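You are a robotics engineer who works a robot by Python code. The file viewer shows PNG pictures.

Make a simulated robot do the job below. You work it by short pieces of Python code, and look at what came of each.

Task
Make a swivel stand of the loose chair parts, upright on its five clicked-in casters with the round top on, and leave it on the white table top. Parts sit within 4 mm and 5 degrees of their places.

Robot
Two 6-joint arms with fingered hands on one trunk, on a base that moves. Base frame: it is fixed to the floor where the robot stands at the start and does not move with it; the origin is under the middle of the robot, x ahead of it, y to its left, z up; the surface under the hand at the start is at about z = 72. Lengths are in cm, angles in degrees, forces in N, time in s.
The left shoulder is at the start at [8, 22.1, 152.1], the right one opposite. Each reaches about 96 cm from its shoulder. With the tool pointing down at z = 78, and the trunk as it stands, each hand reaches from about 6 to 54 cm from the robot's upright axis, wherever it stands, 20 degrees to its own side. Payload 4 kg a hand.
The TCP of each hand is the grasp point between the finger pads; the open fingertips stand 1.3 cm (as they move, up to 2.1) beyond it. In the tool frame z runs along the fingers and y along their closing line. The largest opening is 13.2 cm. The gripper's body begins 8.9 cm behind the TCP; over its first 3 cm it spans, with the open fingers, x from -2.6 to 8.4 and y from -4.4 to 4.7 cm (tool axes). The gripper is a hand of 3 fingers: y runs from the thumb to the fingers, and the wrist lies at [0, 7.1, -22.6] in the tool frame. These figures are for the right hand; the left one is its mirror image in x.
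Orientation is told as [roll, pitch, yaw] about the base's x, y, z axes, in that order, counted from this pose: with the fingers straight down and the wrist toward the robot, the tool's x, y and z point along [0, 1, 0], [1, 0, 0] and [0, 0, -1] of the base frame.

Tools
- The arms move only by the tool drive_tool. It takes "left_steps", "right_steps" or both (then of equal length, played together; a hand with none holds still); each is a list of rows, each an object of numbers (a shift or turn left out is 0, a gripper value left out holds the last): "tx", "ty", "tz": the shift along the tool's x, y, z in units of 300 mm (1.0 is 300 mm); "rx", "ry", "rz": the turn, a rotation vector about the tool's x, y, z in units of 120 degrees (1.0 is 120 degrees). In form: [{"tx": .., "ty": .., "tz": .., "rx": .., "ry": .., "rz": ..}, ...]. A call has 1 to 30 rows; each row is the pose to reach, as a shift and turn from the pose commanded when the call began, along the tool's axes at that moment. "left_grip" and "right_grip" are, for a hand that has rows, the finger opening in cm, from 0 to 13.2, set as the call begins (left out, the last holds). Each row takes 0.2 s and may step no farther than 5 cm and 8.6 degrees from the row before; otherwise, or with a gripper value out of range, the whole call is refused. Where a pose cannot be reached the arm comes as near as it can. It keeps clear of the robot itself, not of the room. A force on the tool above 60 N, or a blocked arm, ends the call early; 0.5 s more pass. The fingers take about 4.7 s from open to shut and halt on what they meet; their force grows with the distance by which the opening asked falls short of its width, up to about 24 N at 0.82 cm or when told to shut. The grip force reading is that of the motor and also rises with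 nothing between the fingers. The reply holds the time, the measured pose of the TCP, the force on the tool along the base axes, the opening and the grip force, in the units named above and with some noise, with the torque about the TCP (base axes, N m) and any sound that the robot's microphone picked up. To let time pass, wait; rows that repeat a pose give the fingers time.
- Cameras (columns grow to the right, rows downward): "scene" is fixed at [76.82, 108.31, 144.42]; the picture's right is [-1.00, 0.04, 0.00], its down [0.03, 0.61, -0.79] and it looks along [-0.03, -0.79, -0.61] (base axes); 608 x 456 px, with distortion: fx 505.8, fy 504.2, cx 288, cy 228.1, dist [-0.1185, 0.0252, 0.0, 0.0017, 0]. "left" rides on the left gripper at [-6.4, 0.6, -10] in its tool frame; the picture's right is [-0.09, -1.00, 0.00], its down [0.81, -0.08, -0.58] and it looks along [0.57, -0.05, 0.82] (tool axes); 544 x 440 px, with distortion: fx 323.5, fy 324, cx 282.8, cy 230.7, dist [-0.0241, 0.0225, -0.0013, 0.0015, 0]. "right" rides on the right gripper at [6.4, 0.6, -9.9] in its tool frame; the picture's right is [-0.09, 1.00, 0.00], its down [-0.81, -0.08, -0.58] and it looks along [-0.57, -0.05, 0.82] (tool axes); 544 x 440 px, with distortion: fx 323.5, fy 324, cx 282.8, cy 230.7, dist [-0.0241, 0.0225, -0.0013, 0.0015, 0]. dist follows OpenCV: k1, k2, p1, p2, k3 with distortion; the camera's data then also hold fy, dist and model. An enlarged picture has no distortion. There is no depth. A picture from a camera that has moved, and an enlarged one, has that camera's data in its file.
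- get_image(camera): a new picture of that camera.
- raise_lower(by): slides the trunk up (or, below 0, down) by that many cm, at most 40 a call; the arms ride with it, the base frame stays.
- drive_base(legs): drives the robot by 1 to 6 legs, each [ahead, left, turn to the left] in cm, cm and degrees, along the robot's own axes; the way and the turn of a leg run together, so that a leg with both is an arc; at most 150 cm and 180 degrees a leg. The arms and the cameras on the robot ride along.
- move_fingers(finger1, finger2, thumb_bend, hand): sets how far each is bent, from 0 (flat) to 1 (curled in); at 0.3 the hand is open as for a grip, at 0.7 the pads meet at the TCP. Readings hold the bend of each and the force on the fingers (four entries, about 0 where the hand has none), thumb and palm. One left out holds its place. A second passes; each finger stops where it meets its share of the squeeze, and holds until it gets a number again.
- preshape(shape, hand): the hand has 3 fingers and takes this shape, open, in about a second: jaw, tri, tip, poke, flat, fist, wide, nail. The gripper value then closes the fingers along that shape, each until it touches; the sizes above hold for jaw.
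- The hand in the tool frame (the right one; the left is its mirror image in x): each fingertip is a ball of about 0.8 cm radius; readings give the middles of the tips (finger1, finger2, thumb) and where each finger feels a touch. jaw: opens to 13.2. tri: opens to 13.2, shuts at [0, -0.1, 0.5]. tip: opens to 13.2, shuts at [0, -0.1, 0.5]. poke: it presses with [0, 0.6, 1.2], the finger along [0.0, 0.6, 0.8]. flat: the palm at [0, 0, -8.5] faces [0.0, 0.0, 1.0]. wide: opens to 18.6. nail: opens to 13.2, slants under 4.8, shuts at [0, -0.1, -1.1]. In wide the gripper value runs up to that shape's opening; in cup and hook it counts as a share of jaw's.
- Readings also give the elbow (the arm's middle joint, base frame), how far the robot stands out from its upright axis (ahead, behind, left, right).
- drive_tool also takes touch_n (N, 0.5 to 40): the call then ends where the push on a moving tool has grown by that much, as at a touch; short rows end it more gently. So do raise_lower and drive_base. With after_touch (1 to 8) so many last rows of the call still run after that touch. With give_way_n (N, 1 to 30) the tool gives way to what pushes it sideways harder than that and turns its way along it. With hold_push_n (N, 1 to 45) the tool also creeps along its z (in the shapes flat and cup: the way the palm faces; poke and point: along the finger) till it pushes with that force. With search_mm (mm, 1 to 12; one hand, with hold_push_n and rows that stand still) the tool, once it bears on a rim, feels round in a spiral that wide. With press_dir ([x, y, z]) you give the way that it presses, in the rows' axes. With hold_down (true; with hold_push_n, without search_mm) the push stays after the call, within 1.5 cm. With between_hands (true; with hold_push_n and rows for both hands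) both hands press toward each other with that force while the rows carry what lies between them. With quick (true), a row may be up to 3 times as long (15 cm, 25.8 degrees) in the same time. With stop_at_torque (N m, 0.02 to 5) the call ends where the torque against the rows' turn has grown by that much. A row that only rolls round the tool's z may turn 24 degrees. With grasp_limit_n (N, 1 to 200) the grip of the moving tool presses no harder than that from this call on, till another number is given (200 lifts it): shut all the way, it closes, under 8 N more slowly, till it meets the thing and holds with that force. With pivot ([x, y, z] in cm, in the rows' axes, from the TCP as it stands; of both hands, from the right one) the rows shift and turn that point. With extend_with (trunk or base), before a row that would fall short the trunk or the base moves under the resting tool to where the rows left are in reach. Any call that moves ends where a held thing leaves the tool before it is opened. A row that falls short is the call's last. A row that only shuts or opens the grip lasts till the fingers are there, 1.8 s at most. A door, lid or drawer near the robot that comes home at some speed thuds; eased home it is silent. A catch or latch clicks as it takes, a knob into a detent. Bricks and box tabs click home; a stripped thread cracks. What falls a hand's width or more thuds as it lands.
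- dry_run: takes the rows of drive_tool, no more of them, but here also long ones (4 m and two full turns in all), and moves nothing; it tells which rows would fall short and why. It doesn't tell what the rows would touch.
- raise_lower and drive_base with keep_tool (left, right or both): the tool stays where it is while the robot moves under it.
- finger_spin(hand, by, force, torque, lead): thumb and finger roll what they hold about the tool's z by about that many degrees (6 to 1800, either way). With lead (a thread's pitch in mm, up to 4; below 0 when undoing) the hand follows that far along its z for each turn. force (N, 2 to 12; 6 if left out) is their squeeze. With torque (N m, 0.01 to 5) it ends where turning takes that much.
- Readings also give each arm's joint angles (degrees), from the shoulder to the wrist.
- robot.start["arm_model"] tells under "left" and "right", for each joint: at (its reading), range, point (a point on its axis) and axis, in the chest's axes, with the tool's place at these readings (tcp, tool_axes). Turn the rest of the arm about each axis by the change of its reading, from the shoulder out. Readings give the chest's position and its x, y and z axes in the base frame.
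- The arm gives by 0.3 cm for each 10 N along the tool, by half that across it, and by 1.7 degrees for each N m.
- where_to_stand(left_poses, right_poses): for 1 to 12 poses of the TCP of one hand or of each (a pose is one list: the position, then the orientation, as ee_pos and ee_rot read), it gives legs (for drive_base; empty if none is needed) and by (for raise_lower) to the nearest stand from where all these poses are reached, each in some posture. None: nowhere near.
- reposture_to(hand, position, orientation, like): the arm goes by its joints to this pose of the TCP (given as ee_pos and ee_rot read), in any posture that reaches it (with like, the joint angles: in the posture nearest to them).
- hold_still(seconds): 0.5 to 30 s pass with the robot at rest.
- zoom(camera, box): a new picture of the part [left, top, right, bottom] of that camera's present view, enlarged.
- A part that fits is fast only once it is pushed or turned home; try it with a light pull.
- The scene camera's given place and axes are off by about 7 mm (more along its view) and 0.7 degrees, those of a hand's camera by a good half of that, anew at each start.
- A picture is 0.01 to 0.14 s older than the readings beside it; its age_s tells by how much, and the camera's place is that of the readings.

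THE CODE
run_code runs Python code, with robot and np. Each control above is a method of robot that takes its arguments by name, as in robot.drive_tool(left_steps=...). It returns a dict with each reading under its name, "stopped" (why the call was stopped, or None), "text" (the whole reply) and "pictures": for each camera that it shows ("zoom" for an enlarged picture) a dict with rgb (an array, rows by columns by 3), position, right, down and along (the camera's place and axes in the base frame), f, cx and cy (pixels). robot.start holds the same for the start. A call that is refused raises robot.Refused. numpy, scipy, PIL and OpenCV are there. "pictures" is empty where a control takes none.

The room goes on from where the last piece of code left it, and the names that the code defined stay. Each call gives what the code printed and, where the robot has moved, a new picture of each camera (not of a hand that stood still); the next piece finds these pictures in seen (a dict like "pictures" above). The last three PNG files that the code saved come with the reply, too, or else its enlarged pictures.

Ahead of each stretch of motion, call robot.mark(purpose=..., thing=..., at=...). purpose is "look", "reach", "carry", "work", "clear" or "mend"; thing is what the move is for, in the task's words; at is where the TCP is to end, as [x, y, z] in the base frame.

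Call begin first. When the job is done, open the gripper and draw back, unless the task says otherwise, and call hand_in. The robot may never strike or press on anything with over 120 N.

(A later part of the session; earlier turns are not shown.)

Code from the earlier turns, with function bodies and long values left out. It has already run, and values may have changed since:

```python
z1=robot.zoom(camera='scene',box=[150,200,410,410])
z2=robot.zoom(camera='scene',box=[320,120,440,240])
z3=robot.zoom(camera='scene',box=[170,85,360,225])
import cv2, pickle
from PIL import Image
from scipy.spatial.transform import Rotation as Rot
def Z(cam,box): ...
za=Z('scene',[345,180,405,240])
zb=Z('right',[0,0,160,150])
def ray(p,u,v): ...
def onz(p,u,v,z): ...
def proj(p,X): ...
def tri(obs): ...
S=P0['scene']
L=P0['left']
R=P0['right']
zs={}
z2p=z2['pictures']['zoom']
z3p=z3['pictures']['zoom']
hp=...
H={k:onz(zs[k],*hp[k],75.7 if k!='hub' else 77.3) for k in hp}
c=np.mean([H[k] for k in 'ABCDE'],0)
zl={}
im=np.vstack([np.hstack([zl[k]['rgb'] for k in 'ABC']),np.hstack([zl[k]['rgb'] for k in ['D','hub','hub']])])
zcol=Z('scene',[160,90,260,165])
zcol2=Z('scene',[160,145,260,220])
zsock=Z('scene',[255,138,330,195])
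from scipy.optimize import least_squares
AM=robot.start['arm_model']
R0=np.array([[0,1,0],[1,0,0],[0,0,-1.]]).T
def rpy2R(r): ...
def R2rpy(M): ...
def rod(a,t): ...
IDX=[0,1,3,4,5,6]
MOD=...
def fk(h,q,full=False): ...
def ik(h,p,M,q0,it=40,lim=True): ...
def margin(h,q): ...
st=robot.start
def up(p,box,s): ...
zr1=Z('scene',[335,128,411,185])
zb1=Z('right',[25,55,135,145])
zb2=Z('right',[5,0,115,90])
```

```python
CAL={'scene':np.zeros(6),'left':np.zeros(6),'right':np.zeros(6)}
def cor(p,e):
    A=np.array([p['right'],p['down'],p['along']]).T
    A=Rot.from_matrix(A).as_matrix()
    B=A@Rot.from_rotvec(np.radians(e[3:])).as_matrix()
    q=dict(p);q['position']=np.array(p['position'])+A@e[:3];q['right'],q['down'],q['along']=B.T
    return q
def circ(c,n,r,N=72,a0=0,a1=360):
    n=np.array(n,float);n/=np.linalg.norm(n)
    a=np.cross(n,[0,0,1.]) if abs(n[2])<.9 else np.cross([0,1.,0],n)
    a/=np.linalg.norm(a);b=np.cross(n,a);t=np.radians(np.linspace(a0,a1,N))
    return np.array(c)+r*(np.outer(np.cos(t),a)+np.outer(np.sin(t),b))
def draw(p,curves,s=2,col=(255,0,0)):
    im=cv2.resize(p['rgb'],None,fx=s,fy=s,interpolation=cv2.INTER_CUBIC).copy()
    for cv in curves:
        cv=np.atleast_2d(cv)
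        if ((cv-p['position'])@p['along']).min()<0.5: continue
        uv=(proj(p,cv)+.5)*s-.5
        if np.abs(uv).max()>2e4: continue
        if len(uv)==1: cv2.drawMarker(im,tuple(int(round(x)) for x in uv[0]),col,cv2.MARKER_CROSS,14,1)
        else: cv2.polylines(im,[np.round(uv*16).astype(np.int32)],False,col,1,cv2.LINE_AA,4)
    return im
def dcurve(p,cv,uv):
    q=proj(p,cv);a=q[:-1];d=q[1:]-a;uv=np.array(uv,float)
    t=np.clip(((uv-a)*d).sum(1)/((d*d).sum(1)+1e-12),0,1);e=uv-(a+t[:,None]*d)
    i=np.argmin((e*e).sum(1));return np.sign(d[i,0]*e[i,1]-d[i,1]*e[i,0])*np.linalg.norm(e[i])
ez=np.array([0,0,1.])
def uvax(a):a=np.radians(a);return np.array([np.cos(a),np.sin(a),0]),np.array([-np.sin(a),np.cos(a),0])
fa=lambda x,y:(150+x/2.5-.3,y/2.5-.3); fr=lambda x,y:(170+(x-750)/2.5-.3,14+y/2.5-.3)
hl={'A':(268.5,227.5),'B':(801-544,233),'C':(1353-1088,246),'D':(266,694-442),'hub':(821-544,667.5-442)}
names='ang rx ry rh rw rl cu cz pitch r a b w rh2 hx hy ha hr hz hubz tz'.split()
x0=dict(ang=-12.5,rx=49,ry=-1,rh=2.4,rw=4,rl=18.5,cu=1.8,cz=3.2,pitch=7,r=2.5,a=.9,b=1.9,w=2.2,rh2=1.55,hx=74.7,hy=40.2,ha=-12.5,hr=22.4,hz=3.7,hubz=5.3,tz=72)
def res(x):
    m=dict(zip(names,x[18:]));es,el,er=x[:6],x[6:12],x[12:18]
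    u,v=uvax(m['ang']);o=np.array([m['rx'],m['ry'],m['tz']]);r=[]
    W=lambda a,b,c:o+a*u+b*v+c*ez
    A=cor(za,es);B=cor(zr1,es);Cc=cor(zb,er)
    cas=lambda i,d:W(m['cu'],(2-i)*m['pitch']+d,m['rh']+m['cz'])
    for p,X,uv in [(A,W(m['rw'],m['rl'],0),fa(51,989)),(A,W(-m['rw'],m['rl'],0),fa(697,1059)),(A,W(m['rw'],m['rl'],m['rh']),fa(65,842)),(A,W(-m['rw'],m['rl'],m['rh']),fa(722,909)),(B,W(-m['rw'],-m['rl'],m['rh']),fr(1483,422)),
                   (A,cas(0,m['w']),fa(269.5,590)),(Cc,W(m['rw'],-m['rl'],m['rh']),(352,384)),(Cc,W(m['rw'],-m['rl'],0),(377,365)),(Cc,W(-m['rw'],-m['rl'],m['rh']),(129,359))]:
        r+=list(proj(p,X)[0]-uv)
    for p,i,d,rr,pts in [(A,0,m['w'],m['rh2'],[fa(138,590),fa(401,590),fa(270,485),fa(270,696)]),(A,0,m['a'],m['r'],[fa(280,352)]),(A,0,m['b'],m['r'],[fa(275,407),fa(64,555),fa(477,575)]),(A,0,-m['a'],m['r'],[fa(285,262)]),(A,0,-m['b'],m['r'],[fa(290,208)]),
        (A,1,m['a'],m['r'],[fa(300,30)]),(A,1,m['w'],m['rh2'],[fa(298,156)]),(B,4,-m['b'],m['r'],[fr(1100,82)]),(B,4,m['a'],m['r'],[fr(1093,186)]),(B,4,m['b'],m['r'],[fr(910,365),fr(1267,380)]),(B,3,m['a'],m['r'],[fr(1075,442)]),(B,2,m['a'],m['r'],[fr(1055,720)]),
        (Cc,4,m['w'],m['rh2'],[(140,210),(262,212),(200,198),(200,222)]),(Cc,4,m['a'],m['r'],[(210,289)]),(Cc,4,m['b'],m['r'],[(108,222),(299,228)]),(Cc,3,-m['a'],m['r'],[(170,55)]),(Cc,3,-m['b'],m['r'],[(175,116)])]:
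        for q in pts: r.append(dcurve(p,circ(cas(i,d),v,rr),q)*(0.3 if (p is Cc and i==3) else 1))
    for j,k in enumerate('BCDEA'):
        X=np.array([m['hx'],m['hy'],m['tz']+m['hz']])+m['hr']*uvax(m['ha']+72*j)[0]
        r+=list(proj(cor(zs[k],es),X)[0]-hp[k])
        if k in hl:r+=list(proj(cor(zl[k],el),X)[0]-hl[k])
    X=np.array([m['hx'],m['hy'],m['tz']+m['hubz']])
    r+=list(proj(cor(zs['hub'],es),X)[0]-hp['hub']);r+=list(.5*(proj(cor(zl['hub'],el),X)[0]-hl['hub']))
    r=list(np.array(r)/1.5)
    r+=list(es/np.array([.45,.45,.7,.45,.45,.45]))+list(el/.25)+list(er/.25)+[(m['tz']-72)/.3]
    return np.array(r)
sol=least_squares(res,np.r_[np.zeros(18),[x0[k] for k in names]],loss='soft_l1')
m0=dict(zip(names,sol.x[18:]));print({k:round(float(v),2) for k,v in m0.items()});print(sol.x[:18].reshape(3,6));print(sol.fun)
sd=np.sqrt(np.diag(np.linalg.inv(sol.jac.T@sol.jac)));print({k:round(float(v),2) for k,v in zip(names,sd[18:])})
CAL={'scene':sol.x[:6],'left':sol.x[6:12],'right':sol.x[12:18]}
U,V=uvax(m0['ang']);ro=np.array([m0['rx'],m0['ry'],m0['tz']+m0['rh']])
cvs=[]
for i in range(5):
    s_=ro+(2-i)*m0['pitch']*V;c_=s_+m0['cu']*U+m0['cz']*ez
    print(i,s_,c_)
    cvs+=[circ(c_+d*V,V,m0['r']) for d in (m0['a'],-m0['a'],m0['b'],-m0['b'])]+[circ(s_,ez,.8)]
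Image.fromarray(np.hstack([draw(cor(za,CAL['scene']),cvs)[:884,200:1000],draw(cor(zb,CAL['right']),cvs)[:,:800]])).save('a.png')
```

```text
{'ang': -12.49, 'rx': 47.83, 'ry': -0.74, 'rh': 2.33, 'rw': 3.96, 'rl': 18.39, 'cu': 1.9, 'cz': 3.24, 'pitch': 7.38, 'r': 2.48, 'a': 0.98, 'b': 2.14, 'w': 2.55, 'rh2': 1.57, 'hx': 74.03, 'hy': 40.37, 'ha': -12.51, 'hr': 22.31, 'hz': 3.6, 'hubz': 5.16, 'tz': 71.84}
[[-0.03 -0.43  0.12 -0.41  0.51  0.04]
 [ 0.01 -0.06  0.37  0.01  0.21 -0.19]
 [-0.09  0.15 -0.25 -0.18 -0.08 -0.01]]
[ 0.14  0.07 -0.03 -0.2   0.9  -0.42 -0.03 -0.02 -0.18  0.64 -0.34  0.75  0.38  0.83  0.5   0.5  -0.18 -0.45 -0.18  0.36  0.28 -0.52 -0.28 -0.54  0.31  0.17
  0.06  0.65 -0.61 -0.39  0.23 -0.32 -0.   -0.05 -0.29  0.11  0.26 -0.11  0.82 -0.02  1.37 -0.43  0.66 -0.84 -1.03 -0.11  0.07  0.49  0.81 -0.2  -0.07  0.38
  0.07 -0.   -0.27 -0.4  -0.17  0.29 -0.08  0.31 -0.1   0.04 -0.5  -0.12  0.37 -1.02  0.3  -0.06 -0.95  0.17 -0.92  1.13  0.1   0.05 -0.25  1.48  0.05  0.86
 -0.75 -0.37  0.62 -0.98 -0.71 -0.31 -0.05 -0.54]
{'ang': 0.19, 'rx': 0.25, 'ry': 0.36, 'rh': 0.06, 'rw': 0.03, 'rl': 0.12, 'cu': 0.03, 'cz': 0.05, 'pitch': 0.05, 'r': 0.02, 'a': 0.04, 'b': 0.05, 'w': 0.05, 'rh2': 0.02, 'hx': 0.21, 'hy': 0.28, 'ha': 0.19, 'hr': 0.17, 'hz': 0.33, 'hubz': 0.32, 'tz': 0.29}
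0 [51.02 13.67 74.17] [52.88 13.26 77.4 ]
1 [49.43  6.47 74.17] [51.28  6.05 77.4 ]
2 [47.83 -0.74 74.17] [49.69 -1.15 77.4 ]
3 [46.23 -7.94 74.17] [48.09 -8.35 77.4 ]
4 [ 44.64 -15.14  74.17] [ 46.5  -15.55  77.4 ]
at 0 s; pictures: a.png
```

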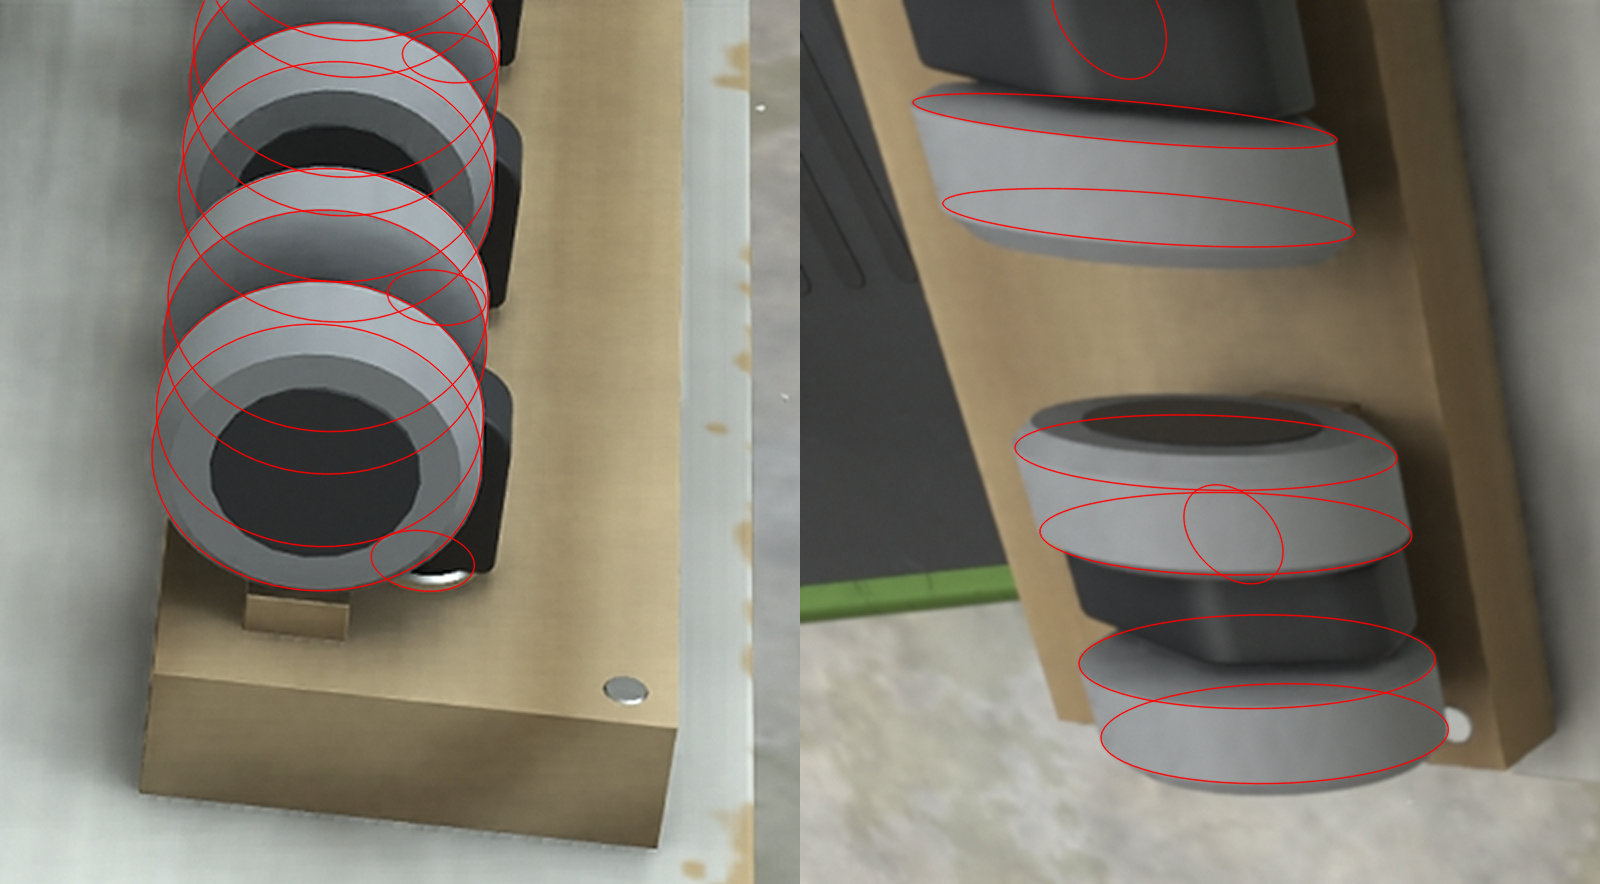

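```python
ANG=-12.5;U,V=uvax(ANG)
def T(u,v,z):return u*U+v*V+z*ez
def toT(p):p=np.array(p);return np.array([p@U,p@V,p[2]])
RT=np.array([U,V,ez]).T
def down(yaw): return rpy2R([0,0,ANG+yaw])   # yaw relative to table u axis
def chest(su,sv,sz,hd=0):
    C=rod(ez,ANG+hd);return T(su,sv,sz)+C@np.array([1.0,0,-.45]),C
SEEDS=[np.array(s,float) for s in [(0,40,50,0,-90,0),(0,20,70,60,-60,-90),(0,20,70,-60,-60,90),(0,20,70,0,-40,150),(0,20,70,0,-40,-150),(0,20,70,0,40,0),(0,20,70,90,60,0),(0,20,70,-90,60,0),(0,20,70,150,60,150),(0,20,70,-150,60,-150),(0,20,70,0,50,150),(0,20,70,0,50,-150)]]
def sols(h,p,M,ch):
    c,C=ch;out=[]
    for s in SEEDS:
        q,e=ik(h,C.T@(p-c),C.T@M,s)
        if e<.1 and not any(np.abs(q-o).max()<3 for o in out):out.append(q)
    return sorted(out,key=lambda q:-margin(h,q))
HUB=np.array([m0['hx'],m0['hy'],0])
HO={k:HUB+m0['hr']*uvax(m0['ha']+72*j)[0]+75.44*ez for j,k in enumerate('BCDEA')}
print({k:toT(v) for k,v in HO.items()},toT(HUB))
Sc=cor(S,CAL['scene'])
for uv in [(78,389),(397,420),(397,155),(216,142)]:print(toT(onz(Sc,*uv,71.84)))
print('wood',toT(onz(Sc,198,394,79.8)),toT(onz(Sc,607,446,79.8)))
CS=[ro+(2-i)*m0['pitch']*V-0.1*U for i in range(5)];print([toT(c) for c in CS])
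for sz in (152,142,132):
    ch=chest(10,33,sz);print('--',sz)
    for h,i in [('left',0),('left',2),('left',4),('right',0),('right',4)]:
        print(h,i,[q.round() for q in sols(h,CS[i]+1.75*U+3.6*ez,down(0),ch)[:1]],[q.round() for q in sols(h,CS[i]+1.75*U+14*ez,down(0),ch)[:1]])
    for h,k in [('left','B'),('left','C'),('left','D'),('right','A'),('right','E')]:
        print(h,k,{y:[q.round().astype(int).tolist() for q in sols(h,HO[k]+down(y)[:,1]*1.75+3.6*ez,down(y),ch)[:1]] for y in (-72,0,72,108)})
```

```text
{'B': array([85.85, 55.43, 75.44]), 'C': array([70.43, 76.66, 75.44]), 'D': array([45.49, 68.56, 75.44]), 'E': array([45.48, 42.33, 75.44]), 'A': array([70.42, 34.22, 75.44])} [63.53 55.44  0.  ]
[94.79 79.73 71.84]
[41.44 75.89 71.84]
[ 41.52 -10.79  71.84]
[95.76 -9.16 71.84]
wood [71.79 81.56 79.8 ] [12.78 81.18 79.8 ]
[array([46.76, 24.39, 74.17]), array([46.76, 17.01, 74.17]), array([46.76,  9.63, 74.17]), array([46.76,  2.26, 74.17]), array([46.76, -5.12, 74.17])]
-- 152
left 0 [array([-40.,  25.,  38.,  24., -95.,  35.])] []
left 2 [] [array([-51.,  42.,  27.,  30., -96.,  47.])]
left 4 [] []
right 0 [array([ -20.,    7.,   64.,   14., -109.,   20.])] []
right 4 [array([  23.,    8.,   62.,  -16., -108.,  -23.])] []
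left B {-72: [], 0: [], 72: [], 108: []}
left C {-72: [], 0: [], 72: [], 108: []}
left D {-72: [[10, -9, 84, -40, -84, -74]], 0: [[21, 4, 70, -14, -112, -22]], 72: [[36, 2, 73, 23, -108, 36]], 108: [[42, -5, 80, 36, -93, 62]]}
right A {-72: [], 0: [], 72: [], 108: []}
right E {-72: [[-38, 3, 72, 42, -66, 95]], 0: [[-41, 22, 45, 26, -99, 38]], 72: [[-53, 27, 36, -12, -102, -17]], 108: [[-59, 20, 49, -29, -96, -45]]}
-- 142
left 0 [] []
left 2 [array([-51.,  44.,  24.,  30., -94.,  46.])] []
left 4 [] []
right 0 [] []
right 4 [] []
left B {-72: [], 0: [], 72: [], 108: []}
left C {-72: [[14, 33, 45, -40, -84, -79]], 0: [], 72: [], 108: [[31, 37, 38, 39, -87, 71]]}
left D {-72: [[10, -12, 104, -40, -97, -85]], 0: [], 72: [], 108: [[42, -8, 101, 38, -107, 73]]}
right A {-72: [[-15, 34, 44, 40, -82, 80]], 0: [], 72: [], 108: [[-33, 40, 33, -38, -86, -68]]}
right E {-72: [[-38, -1, 93, 38, -79, 107]], 0: [], 72: [], 108: [[-59, 14, 75, -32, -114, -56]]}
-- 132
left 0 [] []
left 2 [] []
left 4 [] []
right 0 [] []
right 4 [] []
left B {-72: [], 0: [], 72: [], 108: [[8, 55, 21, -139, 73, -91]]}
left C {-72: [[14, 30, 68, 140, 99, 89]], 0: [], 72: [], 108: [[31, 32, 63, -140, 103, -97]]}
left D {-72: [[10, -11, 120, -43, -110, -96]], 0: [], 72: [], 108: []}
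right A {-72: [[-15, 30, 66, 40, -97, 92]], 0: [[-21, 54, 24, 15, -115, 23]], 72: [[-30, 45, 40, -28, -115, -47]], 108: [[-33, 34, 60, -39, -103, -81]]}
right E {-72: [[-38, 0, 108, 37, -92, 117]], 0: [], 72: [], 108: []}
at 0 s; pictures: none, as the robot has not moved
```

```python
def gR(yaw,pitch=-15): return rpy2R([0,pitch,ANG+yaw])
def mg(h,q):
    r=MOD[h]['rng'];m=np.minimum(q-r[:,0],r[:,1]-q);m[2]=min(m[2],q[2]-15);return m.min()
def best(h,p,M,ch,seeds=None):
    c,C=ch;b=(-99,None)
    for s in (seeds or SEEDS[:5]):
        q,e=ik(h,C.T@(p-c),C.T@M,s,it=20)
        if e<.1 and q[4]<0 and mg(h,q)>b[0]:b=(mg(h,q),q.round().astype(int).tolist())
    return b
def cp(s,yaw,dz): return s+uvax(ANG+yaw)[0]*1.4+(3.7+dz)*ez
for sv in (33,40):
  for sz in (148,142,136):
    ch=chest(12,sv,sz);print('--',sv,sz)
    print({(h,i):[round(best(h,cp(CS[i],0,dz),gR(0),ch)[0]) for dz in (0,9)] for h,i in [('left',0),('left',1),('left',2),('right',0),('right',3),('right',4)]})
    for h,k in [('left','B'),('left','C'),('left','D'),('left','A'),('right','A'),('right','E'),('right','D')]:
        print(h,k,{y:min(round(best(h,cp(HO[k],y,dz),gR(y),ch)[0]) for dz in (0,5)) for y in (-144,-108,-72,-36,0,36,72,108,144)})
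```

```text
-- 33 148
{('left', 0): [17, 3], ('left', 1): [23, 7], ('left', 2): [19, 14], ('right', 0): [10, -99], ('right', 3): [9, -99], ('right', 4): [11, -99]}
left B {-144: -99, -108: -99, -72: -99, -36: -99, 0: -99, 36: -99, 72: -99, 108: -99, 144: -99}
left C {-144: 7, -108: 29, -72: 22, -36: 12, 0: -99, 36: -99, 72: 8, 108: 19, 144: 27}
left D {-144: 1, -108: 38, -72: 26, -36: 11, 0: 0, 36: -99, 72: 4, 108: 17, 144: 32}
left A {-144: 29, -108: 21, -72: 11, -36: -3, 0: 3, 36: 14, 72: 23, 108: 30, 144: 8}
right A {-144: 5, -108: 26, -72: 18, -36: 3, 0: -99, 36: -99, 72: -99, 108: 14, 144: 23}
right E {-144: 10, -108: 15, -72: 35, -36: 21, 0: 7, 36: -99, 72: 0, 108: 9, 144: 23}
right D {-144: -99, -108: -99, -72: -99, -36: -99, 0: -99, 36: -99, 72: -99, 108: -99, 144: -99}
-- 33 142
{('left', 0): [7, -99], ('left', 1): [12, -99], ('left', 2): [19, 4], ('right', 0): [0, -99], ('right', 3): [-99, -99], ('right', 4): [1, -99]}
left B {-144: -99, -108: -99, -72: -99, -36: -99, 0: -99, 36: -99, 72: -99, 108: -99, 144: -99}
left C {-144: 6, -108: 36, -72: 23, -36: 10, 0: 2, 36: 0, 72: 7, 108: 19, 144: 33}
left D {-144: 0, -108: 28, -72: 17, -36: 2, 0: -99, 36: -99, 72: -99, 108: 8, 144: 23}
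left A {-144: 33, -108: 19, -72: 7, -36: 0, 0: 1, 36: 10, 72: 23, 108: 36, 144: 7}
right A {-144: 4, -108: 37, -72: 25, -36: 12, 0: 3, 36: 1, 72: 7, 108: 19, 144: 33}
right E {-144: 9, -108: 14, -72: 26, -36: 12, 0: -99, 36: -99, 72: -99, 108: -99, 144: 14}
right D {-144: -3, -108: -99, -72: -99, -36: -99, 0: -99, 36: -99, 72: -99, 108: -99, 144: -99}
-- 33 136
{('left', 0): [-99, -99], ('left', 1): [3, -99], ('left', 2): [9, -99], ('right', 0): [-99, -99], ('right', 3): [-99, -99], ('right', 4): [-99, -99]}
left B {-144: 12, -108: -99, -72: -99, -36: -99, 0: -99, 36: -99, 72: -99, 108: -99, 144: 12}
left C {-144: 5, -108: 27, -72: 14, -36: 1, 0: -99, 36: -99, 72: -99, 108: 10, 144: 24}
left D {-144: -99, -108: 20, -72: 7, -36: -99, 0: -99, 36: -99, 72: -99, 108: -99, 144: 13}
left A {-144: 24, -108: 10, -72: -99, -36: -99, 0: -99, 36: 1, 72: 14, 108: 27, 144: 6}
right A {-144: 3, -108: 28, -72: 16, -36: 2, 0: -99, 36: -99, 72: -99, 108: 10, 144: 24}
right E {-144: 7, -108: 12, -72: 17, -36: 3, 0: -99, 36: -99, 72: -99, 108: -99, 144: 5}
right D {-144: 25, -108: -99, -72: 29, -36: 21, 0: 8, 36: -99, 72: -99, 108: -99, 144: 13}
-- 40 148
{('left', 0): [23, 7], ('left', 1): [21, 13], ('left', 2): [-99, 22], ('right', 0): [9, -99], ('right', 3): [11, -99], ('right', 4): [14, -99]}
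left B {-144: -99, -108: -99, -72: -99, -36: -99, 0: -99, 36: -99, 72: -99, 108: -99, 144: -99}
left C {-144: 15, -108: 37, -72: 28, -36: 16, 0: 9, 36: 9, 72: 17, 108: 29, 144: 38}
left D {-144: 18, -108: 36, -72: 20, -36: 7, 0: -99, 36: -99, 72: 9, 108: 23, 144: 36}
left A {-144: 5, -108: -99, -72: -99, -36: -99, 0: -99, 36: -99, 72: -99, 108: 14, 144: 0}
right A {-144: 13, -108: 36, -72: 29, -36: 17, 0: 10, 36: 10, 72: 17, 108: 29, 144: 36}
right E {-144: 2, -108: 23, -72: 32, -36: 17, 0: 4, 36: -99, 72: 0, 108: 10, 144: 25}
right D {-144: 21, -108: 2, -72: 19, -36: 7, 0: -99, 36: -99, 72: -99, 108: -99, 144: -99}
-- 40 142
{('left', 0): [12, -99], ('left', 1): [19, 4], ('left', 2): [4, 13], ('right', 0): [-99, -99], ('right', 3): [1, -99], ('right', 4): [4, -99]}
left B {-144: -99, -108: -99, -72: -99, -36: -99, 0: -99, 36: -99, 72: -99, 108: -99, 144: -99}
left C {-144: 13, -108: 32, -72: 18, -36: 6, 0: -99, 36: -99, 72: 7, 108: 20, 144: 33}
left D {-144: 16, -108: 26, -72: 11, -36: -99, 0: -99, 36: -99, 72: -99, 108: 14, 144: 26}
left A {-144: 34, -108: 20, -72: 10, -36: 4, 0: 7, 36: 16, 72: 29, 108: 37, 144: -99}
right A {-144: 11, -108: 33, -72: 20, -36: 7, 0: -99, 36: -99, 72: 7, 108: 19, 144: 33}
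right E {-144: 1, -108: 21, -72: 23, -36: 8, 0: -99, 36: -99, 72: -99, 108: 1, 144: 16}
right D {-144: 23, -108: 1, -72: 40, -36: 27, 0: 14, 36: 5, 72: 3, 108: 9, 144: 20}
-- 40 136
{('left', 0): [2, -99], ('left', 1): [9, -99], ('left', 2): [18, 3], ('right', 0): [-99, -99], ('right', 3): [-99, -99], ('right', 4): [-99, -99]}
left B {-144: 5, -108: -99, -72: -99, -36: -99, 0: -99, 36: -99, 72: -99, 108: -99, 144: 10}
left C {-144: 12, -108: 23, -72: 10, -36: -99, 0: -99, 36: -99, 72: -99, 108: 11, 144: 24}
left D {-144: 14, -108: 17, -72: 2, -36: -99, 0: -99, 36: -99, 72: -99, 108: 5, 144: 17}
left A {-144: 24, -108: 11, -72: -99, -36: -99, 0: -99, 36: 6, 72: 19, 108: 31, 144: -99}
right A {-144: 10, -108: 24, -72: 11, -36: -99, 0: -99, 36: -99, 72: -99, 108: 11, 144: 24}
right E {-144: 0, -108: 19, -72: 13, -36: -99, 0: -99, 36: -99, 72: -99, 108: -99, 144: 7}
right D {-144: 21, -108: 0, -72: 30, -36: 18, 0: 5, 36: -99, 72: -99, 108: -99, 144: 11}
at 0 s; pictures: none, as the robot has not moved
```

```python
Rc=cor(R,CAL['right']);Lc=cor(L,CAL['left'])
print('shelf feet',onz(Rc,224,197,0),onz(Rc,332,208,0))
def tri2(a,b):
    (o1,d1),(o2,d2)=ray(*a),ray(*b);t=np.linalg.solve(np.array([d1[:2],-d2[:2]]).T,(o2-o1)[:2]);return o1+t[0]*d1,o2+t[1]*d2
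print(tri2((Sc,366,100),(Rc,200,290)),tri2((Sc,257,100),(Rc,355,305)))
z3c=cor(z3p,CAL['scene'])
blk=[onz(z3c,58,407,71.84),onz(z3c,170,420,71.84),onz(z3c,199,356,71.84)];COL=(blk[0]+blk[2])/2;print('col',COL,toT(COL))
def onaxis(p,u,v,c):
    o,d=ray(p,u,v);t=((c-o)[:2]@d[:2])/(d[:2]@d[:2]);return o+t*d
a=cor(zcol,CAL['scene']);b=cor(zcol2,CAL['scene']);c_=cor(zsock,CAL['scene'])
print('rod top',onaxis(a,241,63,COL),'d',np.linalg.norm(onaxis(a,204,75,COL)-onaxis(a,279,70,COL)))
print('tube top',onaxis(a,270.5,339,COL),'d',np.linalg.norm(onaxis(a,207,343,COL)-onaxis(a,334,335,COL)))
print('collar',onaxis(b,898-608,220,COL),onaxis(b,899-608,231,COL),'d',np.linalg.norm(onaxis(b,827-608,230,COL)-onaxis(b,970-608,218,COL)))
print('foot',onaxis(b,906-608,292,COL),'d',np.linalg.norm(onaxis(b,845-608,290,COL)-onaxis(b,966-608,280,COL)))
for z in (73.2,73.6): 
    pts=[onz(z3c,u,v,z) for u,v in [(217,290),(567,295),(392,391),(392,201)]];print(z,pts,np.mean(pts,0))
DC=np.array([69.7,-8.7,73.6])
print('sock',onaxis(c_,1518-1216,196.5,DC),onaxis(c_,1517-1216,270,DC),np.linalg.norm(onaxis(c_,1456-1216,199,DC)-onaxis(c_,1581-1216,199,DC)),np.linalg.norm(onaxis(c_,1476-1216,201,DC)-onaxis(c_,1561-1216,201,DC)))
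print('wall', toT(onz(Rc,338,190,0)), toT(onz(Lc,130,390,0)),toT(onz(Lc,230,305,0)))
```

```text
shelf feet [ 38.22 -68.86   0.  ] [ 79.59 -77.68   0.  ]
(array([ 37.31, -73.28,  65.74]), array([ 37.31, -73.28,  44.85])) (array([ 79.26, -75.31,  65.49]), array([ 79.26, -75.31,  51.92]))
col [91.07  2.65 71.84] [88.33 22.3  71.84]
rod top [90.98  2.64 99.53] d 2.7652148247707338
tube top [91.01  2.64 88.03] d 4.968849296495894
collar [91.03  2.65 78.27] [91.04  2.65 77.74] d 5.799610594777018
foot [91.03  2.65 74.74] d 4.981014851545435
73.2 [array([84.42, -8.63, 73.2 ]), array([54.77, -6.57, 73.2 ]), array([70.39,  6.87, 73.2 ]), array([ 68.66, -23.66,  73.2 ])] [69.56 -8.   73.2 ]
73.6 [array([84.37, -7.97, 73.6 ]), array([54.89, -5.93, 73.6 ]), array([70.43,  7.43, 73.6 ]), array([ 68.71, -22.92,  73.6 ])] [69.6  -7.35 73.6 ]
sock [69.55 -8.69 76.28] [69.56 -8.69 73.4 ] 4.209176173153023 2.863749945220698
wall [ 95.09 -50.52   0.  ] [195.73 449.87   0.  ] [107.59 191.75   0.  ]
at 0 s; pictures: none, as the robot has not moved
```

```python
from scipy.spatial.transform import Slerp
from scipy.ndimage import gaussian_filter1d
last=dict(robot.start)
def upd(r):
    global last
    last={**last,**r};return r
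def pose(h): return np.array(last[h+'_ee_pos'],float),rpy2R(last[h+'_ee_rot'])
def rowsfrom(p0,M0,poses):
    out=[]
    for p,M in poses:
        d=M0.T@(p-p0)/30;w=np.degrees(Rot.from_matrix(M0.T@M).as_rotvec())/120
        out.append(dict(zip(['tx','ty','tz','rx','ry','rz'],[float(x) for x in np.r_[d,w]])))
    return out
def dense(wps,v,w,blend):
    ts=[0]
    for (a,A),(b,B) in zip(wps[:-1],wps[1:]):
        ts.append(ts[-1]+max(np.linalg.norm(b-a)/v,np.degrees(Rot.from_matrix(A.T@B).magnitude())/w,1e-3))
    ts=np.array(ts);t=np.linspace(0,ts[-1],401)
    P=np.array([np.interp(t,ts,[x[0][i] for x in wps]) for i in range(3)]).T
    Q=Slerp(ts,Rot.from_matrix([x[1] for x in wps]))(np.clip(t,0,ts[-1])).as_quat()
    for i in range(1,len(Q)):
        if Q[i]@Q[i-1]<0:Q[i]*=-1
    X=np.c_[P,Q]
    if len(wps)>2 and blend>0:
        E=np.vstack([2*X[0]-X[:0:-1],X,2*X[-1]-X[-2::-1]])
        X=gaussian_filter1d(E,min(blend/ts[-1]*400,80),axis=0)[400:801]
    return X,ts[-1]
def sample(X,n):
    k=np.arange(n)+.5;vel=np.minimum(1,np.minimum(k+.3,n-k+.3)/2.2);s=np.cumsum(vel)/vel.sum()*400
    Y=np.array([np.interp(s,np.arange(401),X[:,i]) for i in range(7)]).T
    return [(y[:3],Rot.from_quat(y[3:]).as_matrix()) for y in Y]
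def plan(W,v=4,w=7.5,blend=.5):
    D={h:dense([pose(h)]+list(W[h]),v,w,blend) for h in W}
    n=int(np.ceil(max(d[1] for d in D.values())+1.7))
    return {h:sample(D[h][0],n) for h in W}
def nowchest():
    C=Rot.from_matrix(np.array(last['chest axes']).T).as_matrix();return np.array(last['chest position'])+C@np.array([.35,0,-.45]),C
def check(PL,ch=None,q0=None,show=True):
    c,C=ch or nowchest();out={}
    for h in PL:
        q=np.array(last[h+'_joint angles'])[IDX] if q0 is None else q0[h];qs=[];es=[]
        for p,M in PL[h]:
            q,e=ik(h,C.T@(p-c),C.T@M,q);qs.append(q);es.append(e)
        qs=np.array(qs);out[h]=qs
        if show:print(h,len(qs),'rows err',round(max(es),2),'margin',round(min(mg(h,q) for q in qs)),'maxstep',np.abs(np.diff(qs,axis=0)).max().round() if len(qs)>1 else 0,'end',qs[-1].round())
    return out
def rep(hs=('left','right')):
    for h in ([hs] if isinstance(hs,str) else hs):
        print(h,'T',toT(last[h+'_ee_pos']),'rot',last[h+'_ee_rot'],'F',last[h+'_force'],'tq',last[h+'_wrist_torque'],'w',last[h+'_gripper_width'],last[h+'_gripper_force'],'ff',last[h+'_finger forces'],'q',np.array(last[h+'_joint angles'])[IDX])
    print('t',last['t'],'stopped',last['stopped'],'chest',last['chest position'],'|',[l for l in last['text'].split('\n') if not l.startswith(('left_','right_','t:','trunk t','robot x','stands','chest'))])
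def run(PL,**kw):
    n=len(next(iter(PL.values())));base={h:pose(h) for h in PL};k=int(np.ceil(n/30));m=int(np.ceil(n/k))
    for i in range(0,n,m):
        r=upd(robot.drive_tool(**{h+'_steps':rowsfrom(*base[h],PL[h][i:i+m]) for h in PL},**kw))
        if r['stopped']:break
        base={h:PL[h][min(i+m,n)-1] for h in PL}
    rep(list(PL));return r
def go(h,wps,v=4,w=7.5,blend=.5,grip=None,**kw):
    if grip is not None:kw[h+'_grip']=grip
    return run(plan({h:wps},v,w,blend),**kw)
def mark(pu,th,at):robot.mark(purpose=pu,thing=th,at=[float(x) for x in at])
STAND=T(12,39,0)
def rel(p,M):return RT.T@(p-STAND),RT.T@M
preL=(cp(CS[0],0,0)-10.5*gR(0)[:,2],gR(0));preR=(cp(CS[4],0,0)-12*gR(0)[:,2],gR(0,-24))
PL=plan({'left':[rel(*preL)],'right':[rel(*preR)]});check(PL)
print(rel(*preL)[0],rel(*preR)[0],STAND)
print(robot.dry_run(**{h+'_steps':rowsfrom(*pose(h),PL[h]) for h in PL})['text'])
```

```text
left 16 rows err 0.0 margin 0 maxstep 5.0 end [ -55.   11.   79.   21. -104.   57.]
right 16 rows err 9.2 margin 0 maxstep 15.0 end [  45.  -11.  105.  -12. -105.  -47.]
[ 33.44 -14.61  88.01] [ 33.05 -44.12  89.46] [20.16 35.48  0.  ]
right hand would fall short: row 1, 2, 3, 4, 5, 6, 7, 8, 9, 10, 11, 12, 13, 14, 15, 16 (row 1: joint 5 at its end (1 is at the shoulder); short by 1.0 cm and 1.0 degrees; another posture of the arm reaches the last pose; with extend_with the robot looks for a place from which the rows are in reach)
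left fingertips at the last pose, as now bent (base frame): [[40.5, -15.8, 89.5], [40.5, -13.4, 89.5], [26.1, -14.6, 85.7]]
right fingertips at the last pose, as now bent (base frame): [[39.7, -43.0, 92.2], [39.7, -45.4, 92.2], [26.0, -44.2, 86.2]]
at 0 s; pictures: scene
```

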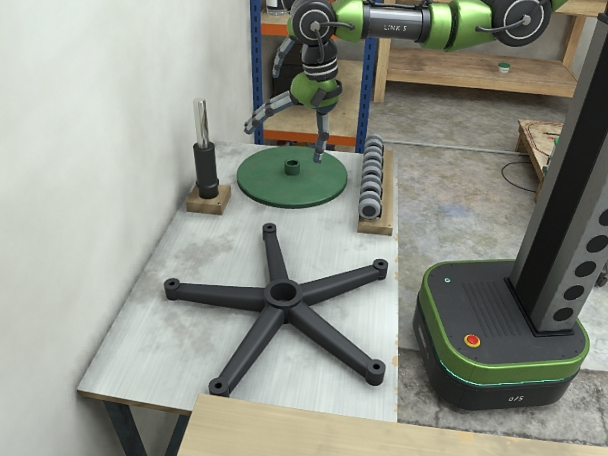

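```python
PL=plan({'left':[(np.array([50,1,92.5]),rpy2R([0,-26,0])),rel(*preL)],'right':[(np.array([58,-24,96.]),rpy2R([0,-24,0])),(np.array([46,-34,92.]),rpy2R([0,-27,0])),rel(*preR)]},v=4.4);check(PL)
d=robot.dry_run(**{h+'_steps':rowsfrom(*pose(h),PL[h]) for h in PL})['text'];print(d)
if 'fall short' not in d:
    mark('reach','casters',rel(*preL)[0])
    run(PL,left_grip=8.5,right_grip=8.5)
```

```text
left 15 rows err 0.0 margin 4 maxstep 6.0 end [ -55.   11.   79.   21. -104.   57.]
right 15 rows err 5.48 margin 0 maxstep 19.0 end [  45.  -11.  105.  -12. -105.  -47.]
right hand would fall short: row 1, 2, 3, 4, 5, 6, 7, 8, 9, 10, 11, 12, 13, 14, 15 (row 1: joint 5 at its end (1 is at the shoulder); short by 1.0 cm and 2.0 degrees; another posture of the arm reaches the last pose; with extend_with the robot looks for a place from which the rows are in reach)
left fingertips at the last pose, as now bent (base frame): [[40.5, -15.8, 89.5], [40.5, -13.4, 89.5], [26.1, -14.6, 85.7]]
right fingertips at the last pose, as now bent (base frame): [[39.7, -43.0, 92.2], [39.7, -45.4, 92.2], [26.0, -44.2, 86.2]]
at 0 s; pictures: scene
```

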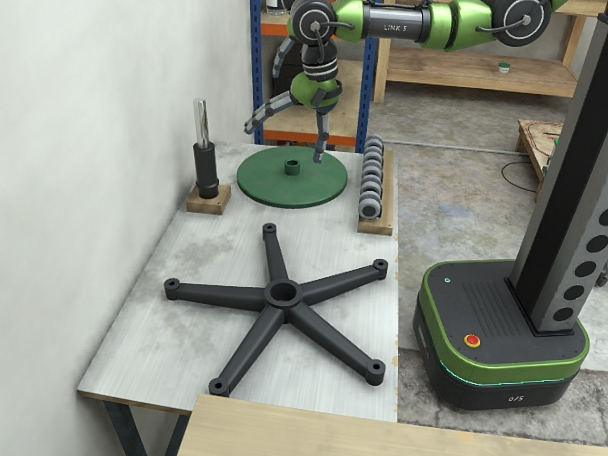

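```python
def qnow(h):return np.array(last[h+'_joint angles'],float)[IDX]
def jwps(h,p,M,n=8,qg=None,bump=None):
    c,C=nowchest();q0=qnow(h);q1,e=ik(h,C.T@(p-c),C.T@M,q0 if qg is None else qg)
    assert e<.2,(q1,e)
    f0=fk(h,q0);off=pose(h)[0]-(C@f0[0]+c);out=[]
    for s in np.linspace(0,1,n+1)[1:]:
        a,A=fk(h,q0+s*(q1-q0)+(0 if bump is None else np.array(bump)*4*s*(1-s)));out.append((C@a+c+off*(1-s),C@A))
    out[-1]=(p,M);return out
wr=jwps('right',*rel(*preR),bump=[0,-4,4,0,4,0]);print([w[0].round() for w in wr])
PL=plan({'left':[(np.array([50,1,91.]),rpy2R([0,-26,0])),rel(*preL)],'right':wr},v=4.4);check(PL)
d=robot.dry_run(**{h+'_steps':rowsfrom(*pose(h),PL[h]) for h in PL})['text'];print(d)
```

```text
[array([ 65., -22.,  94.]), array([ 63., -28.,  91.]), array([ 59., -33.,  88.]), array([ 55., -37.,  87.]), array([ 50., -41.,  87.]), array([ 44., -43.,  87.]), array([ 39., -44.,  88.]), array([ 33., -44.,  89.])]
left 15 rows err 0.0 margin 5 maxstep 6.0 end [ -55.   11.   79.   21. -104.   57.]
right 15 rows err 0.3 margin 0 maxstep 7.0 end [  45.  -11.  105.  -12. -105.  -47.]
every row is in reach
left fingertips at the last pose, as now bent (base frame): [[40.5, -15.8, 89.5], [40.5, -13.4, 89.5], [26.1, -14.6, 85.7]]
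right fingertips at the last pose, as now bent (base frame): [[39.7, -43.0, 92.2], [39.7, -45.4, 92.2], [26.0, -44.2, 86.2]]
at 0 s; pictures: scene
```

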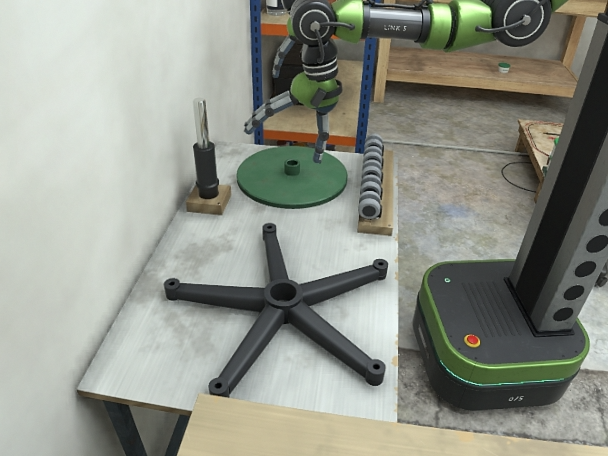

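```python
mark('reach','casters',preL[0])
run(PL,left_grip=8.5,right_grip=8.5)
PIC=[]
def snap(cam,box=None):
    p=robot.get_image(camera=cam)['pictures'][cam] if box is None else Z(cam,[float(x) for x in box])
    p['cam']=cam;return p
midL=snap('left');midR=snap('right')
if not last['stopped']:
    upd(robot.drive_base(legs=[[16.2,37.5,-12.5]]));rep();print(last['robot x, y, heading'],toT(np.r_[last['robot x, y, heading'][:2],0]))
```

```text
left T [35.82 -7.12 88.13] rot [0.1, -15.3, 0.0] F [0.0, 0.5, 0.0] tq [-0.04, 0.01, -0.01] w 8.52 0.0 ff [0.0, 0.0, 0.1, 0.0, 0.0, 0.1] q [ -54.5   11.    78.4   20.5 -103.5   56.9]
right T [ 41.42 -36.06  89.59] rot [0.1, -23.8, 0.3] F [-0.8, 0.0, 0.2] tq [0.01, -0.02, -0.02] w 8.53 0.1 ff [0.1, 0.0, 0.1, 0.0, 0.0, 0.1] q [  45.4  -10.8  104.9  -11.7 -105.2  -47.7]
t 4.5 stopped None chest [0.29, -0.11, 151.99] | ["left joints allow a turn about the tool's z of: [30.0, -110.0]", "right joints allow a turn about the tool's z of: [30.0, -70.0]"]
left T [45.44 23.92 88.11] rot [0.2, -15.2, -12.5] F [0.2, -0.1, 0.1] tq [0.03, -0.02, 0.0] w 8.52 0.1 ff [0.0, 0.1, 0.0, 0.0, 0.0, 0.0] q [ -54.5   11.1   78.3   20.5 -103.5   56.9]
right T [44.63 -5.55 89.49] rot [0.2, -23.9, -12.2] F [0.3, -0.5, 0.5] tq [0.04, 0.04, 0.02] w 8.53 0.0 ff [0.0, 0.0, 0.0, 0.0, 0.0, 0.0] q [  45.4  -10.8  104.9  -11.7 -105.2  -47.7]
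t 7.9 stopped None chest [20.12, 34.95, 152.09] | []
[20.07, 34.78, -12.7] [12.07 38.3   0.  ]
at 8 s; pictures: scene, right, left
```

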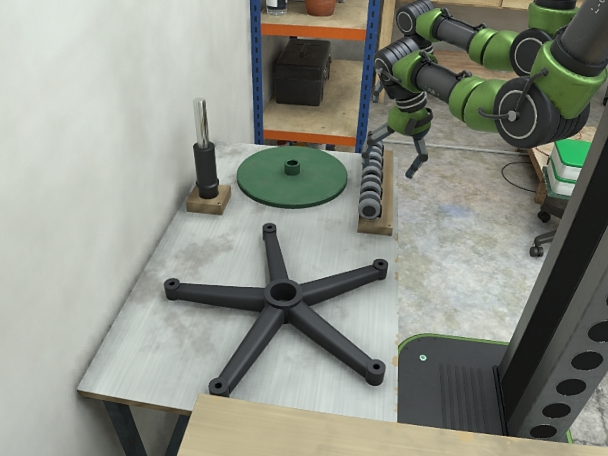

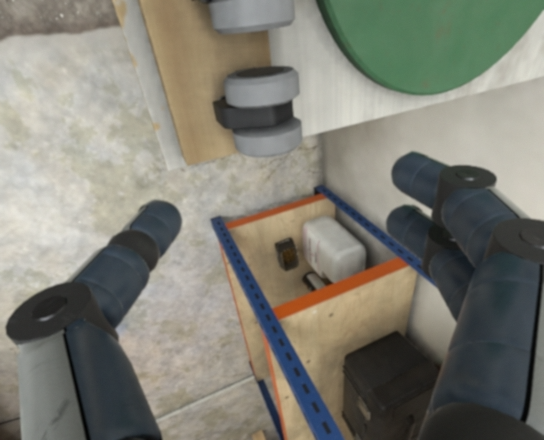

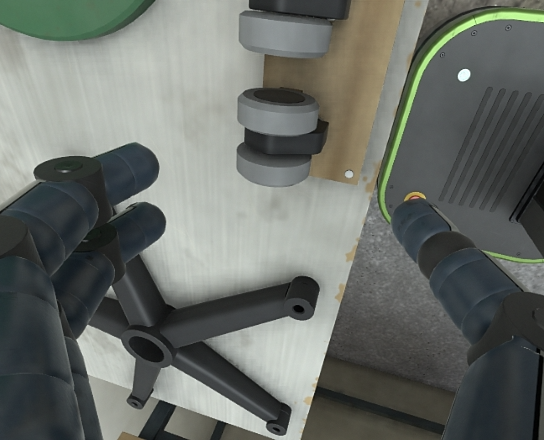

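```python
L1=seen['left'];R1=seen['right']
def around(cam,X,hw):
    p=cor(snap(cam),CAL[cam]);u,v=proj(p,X)[0];Hh,Ww=p['rgb'].shape[:2];hh=hw*Hh/Ww
    u=np.clip(u,hw,Ww-hw);v=np.clip(v,hh,Hh-hh)
    return snap(cam,[u-hw,v-hh,u+hw,v+hh])
def C_(p):return cor(p,CAL[p['cam']])
l1={k:around('left',HO[k],40) for k in 'EDC'};l1['hub']=around('left',HUB+77*ez,45)
l1['cas']=snap('left',[225,75,375,196]);r1=snap('right',[175,58,320,175])
for p in list(l1.values())+[r1]:print(p['position'],p['along'].round(4).tolist())
Image.fromarray(np.vstack([np.hstack([draw(C_(l1[k]),[HO[k]],1) for k in 'ED']),np.hstack([draw(C_(l1['C']),[HO['C']],1),draw(C_(l1['hub']),[HUB+77*ez],1)])])).save('a.png')
Image.fromarray(np.hstack([draw(C_(l1['cas']),cvs),draw(C_(r1),cvs)])).save('b.png')
```

```text
[46.18  7.6  97.75] [0.2824, 0.5266, -0.8018]
[46.18  7.6  97.75] [0.2824, 0.5266, -0.8018]
[46.18  7.6  97.75] [0.2824, 0.5266, -0.8018]
[46.18  7.6  97.75] [0.2824, 0.5266, -0.8018]
[46.18  7.6  97.75] [0.2824, 0.5266, -0.8018]
[40.37 -8.22 98.85] [0.1543, -0.6167, -0.7719]
at 8 s; pictures: a.png
```

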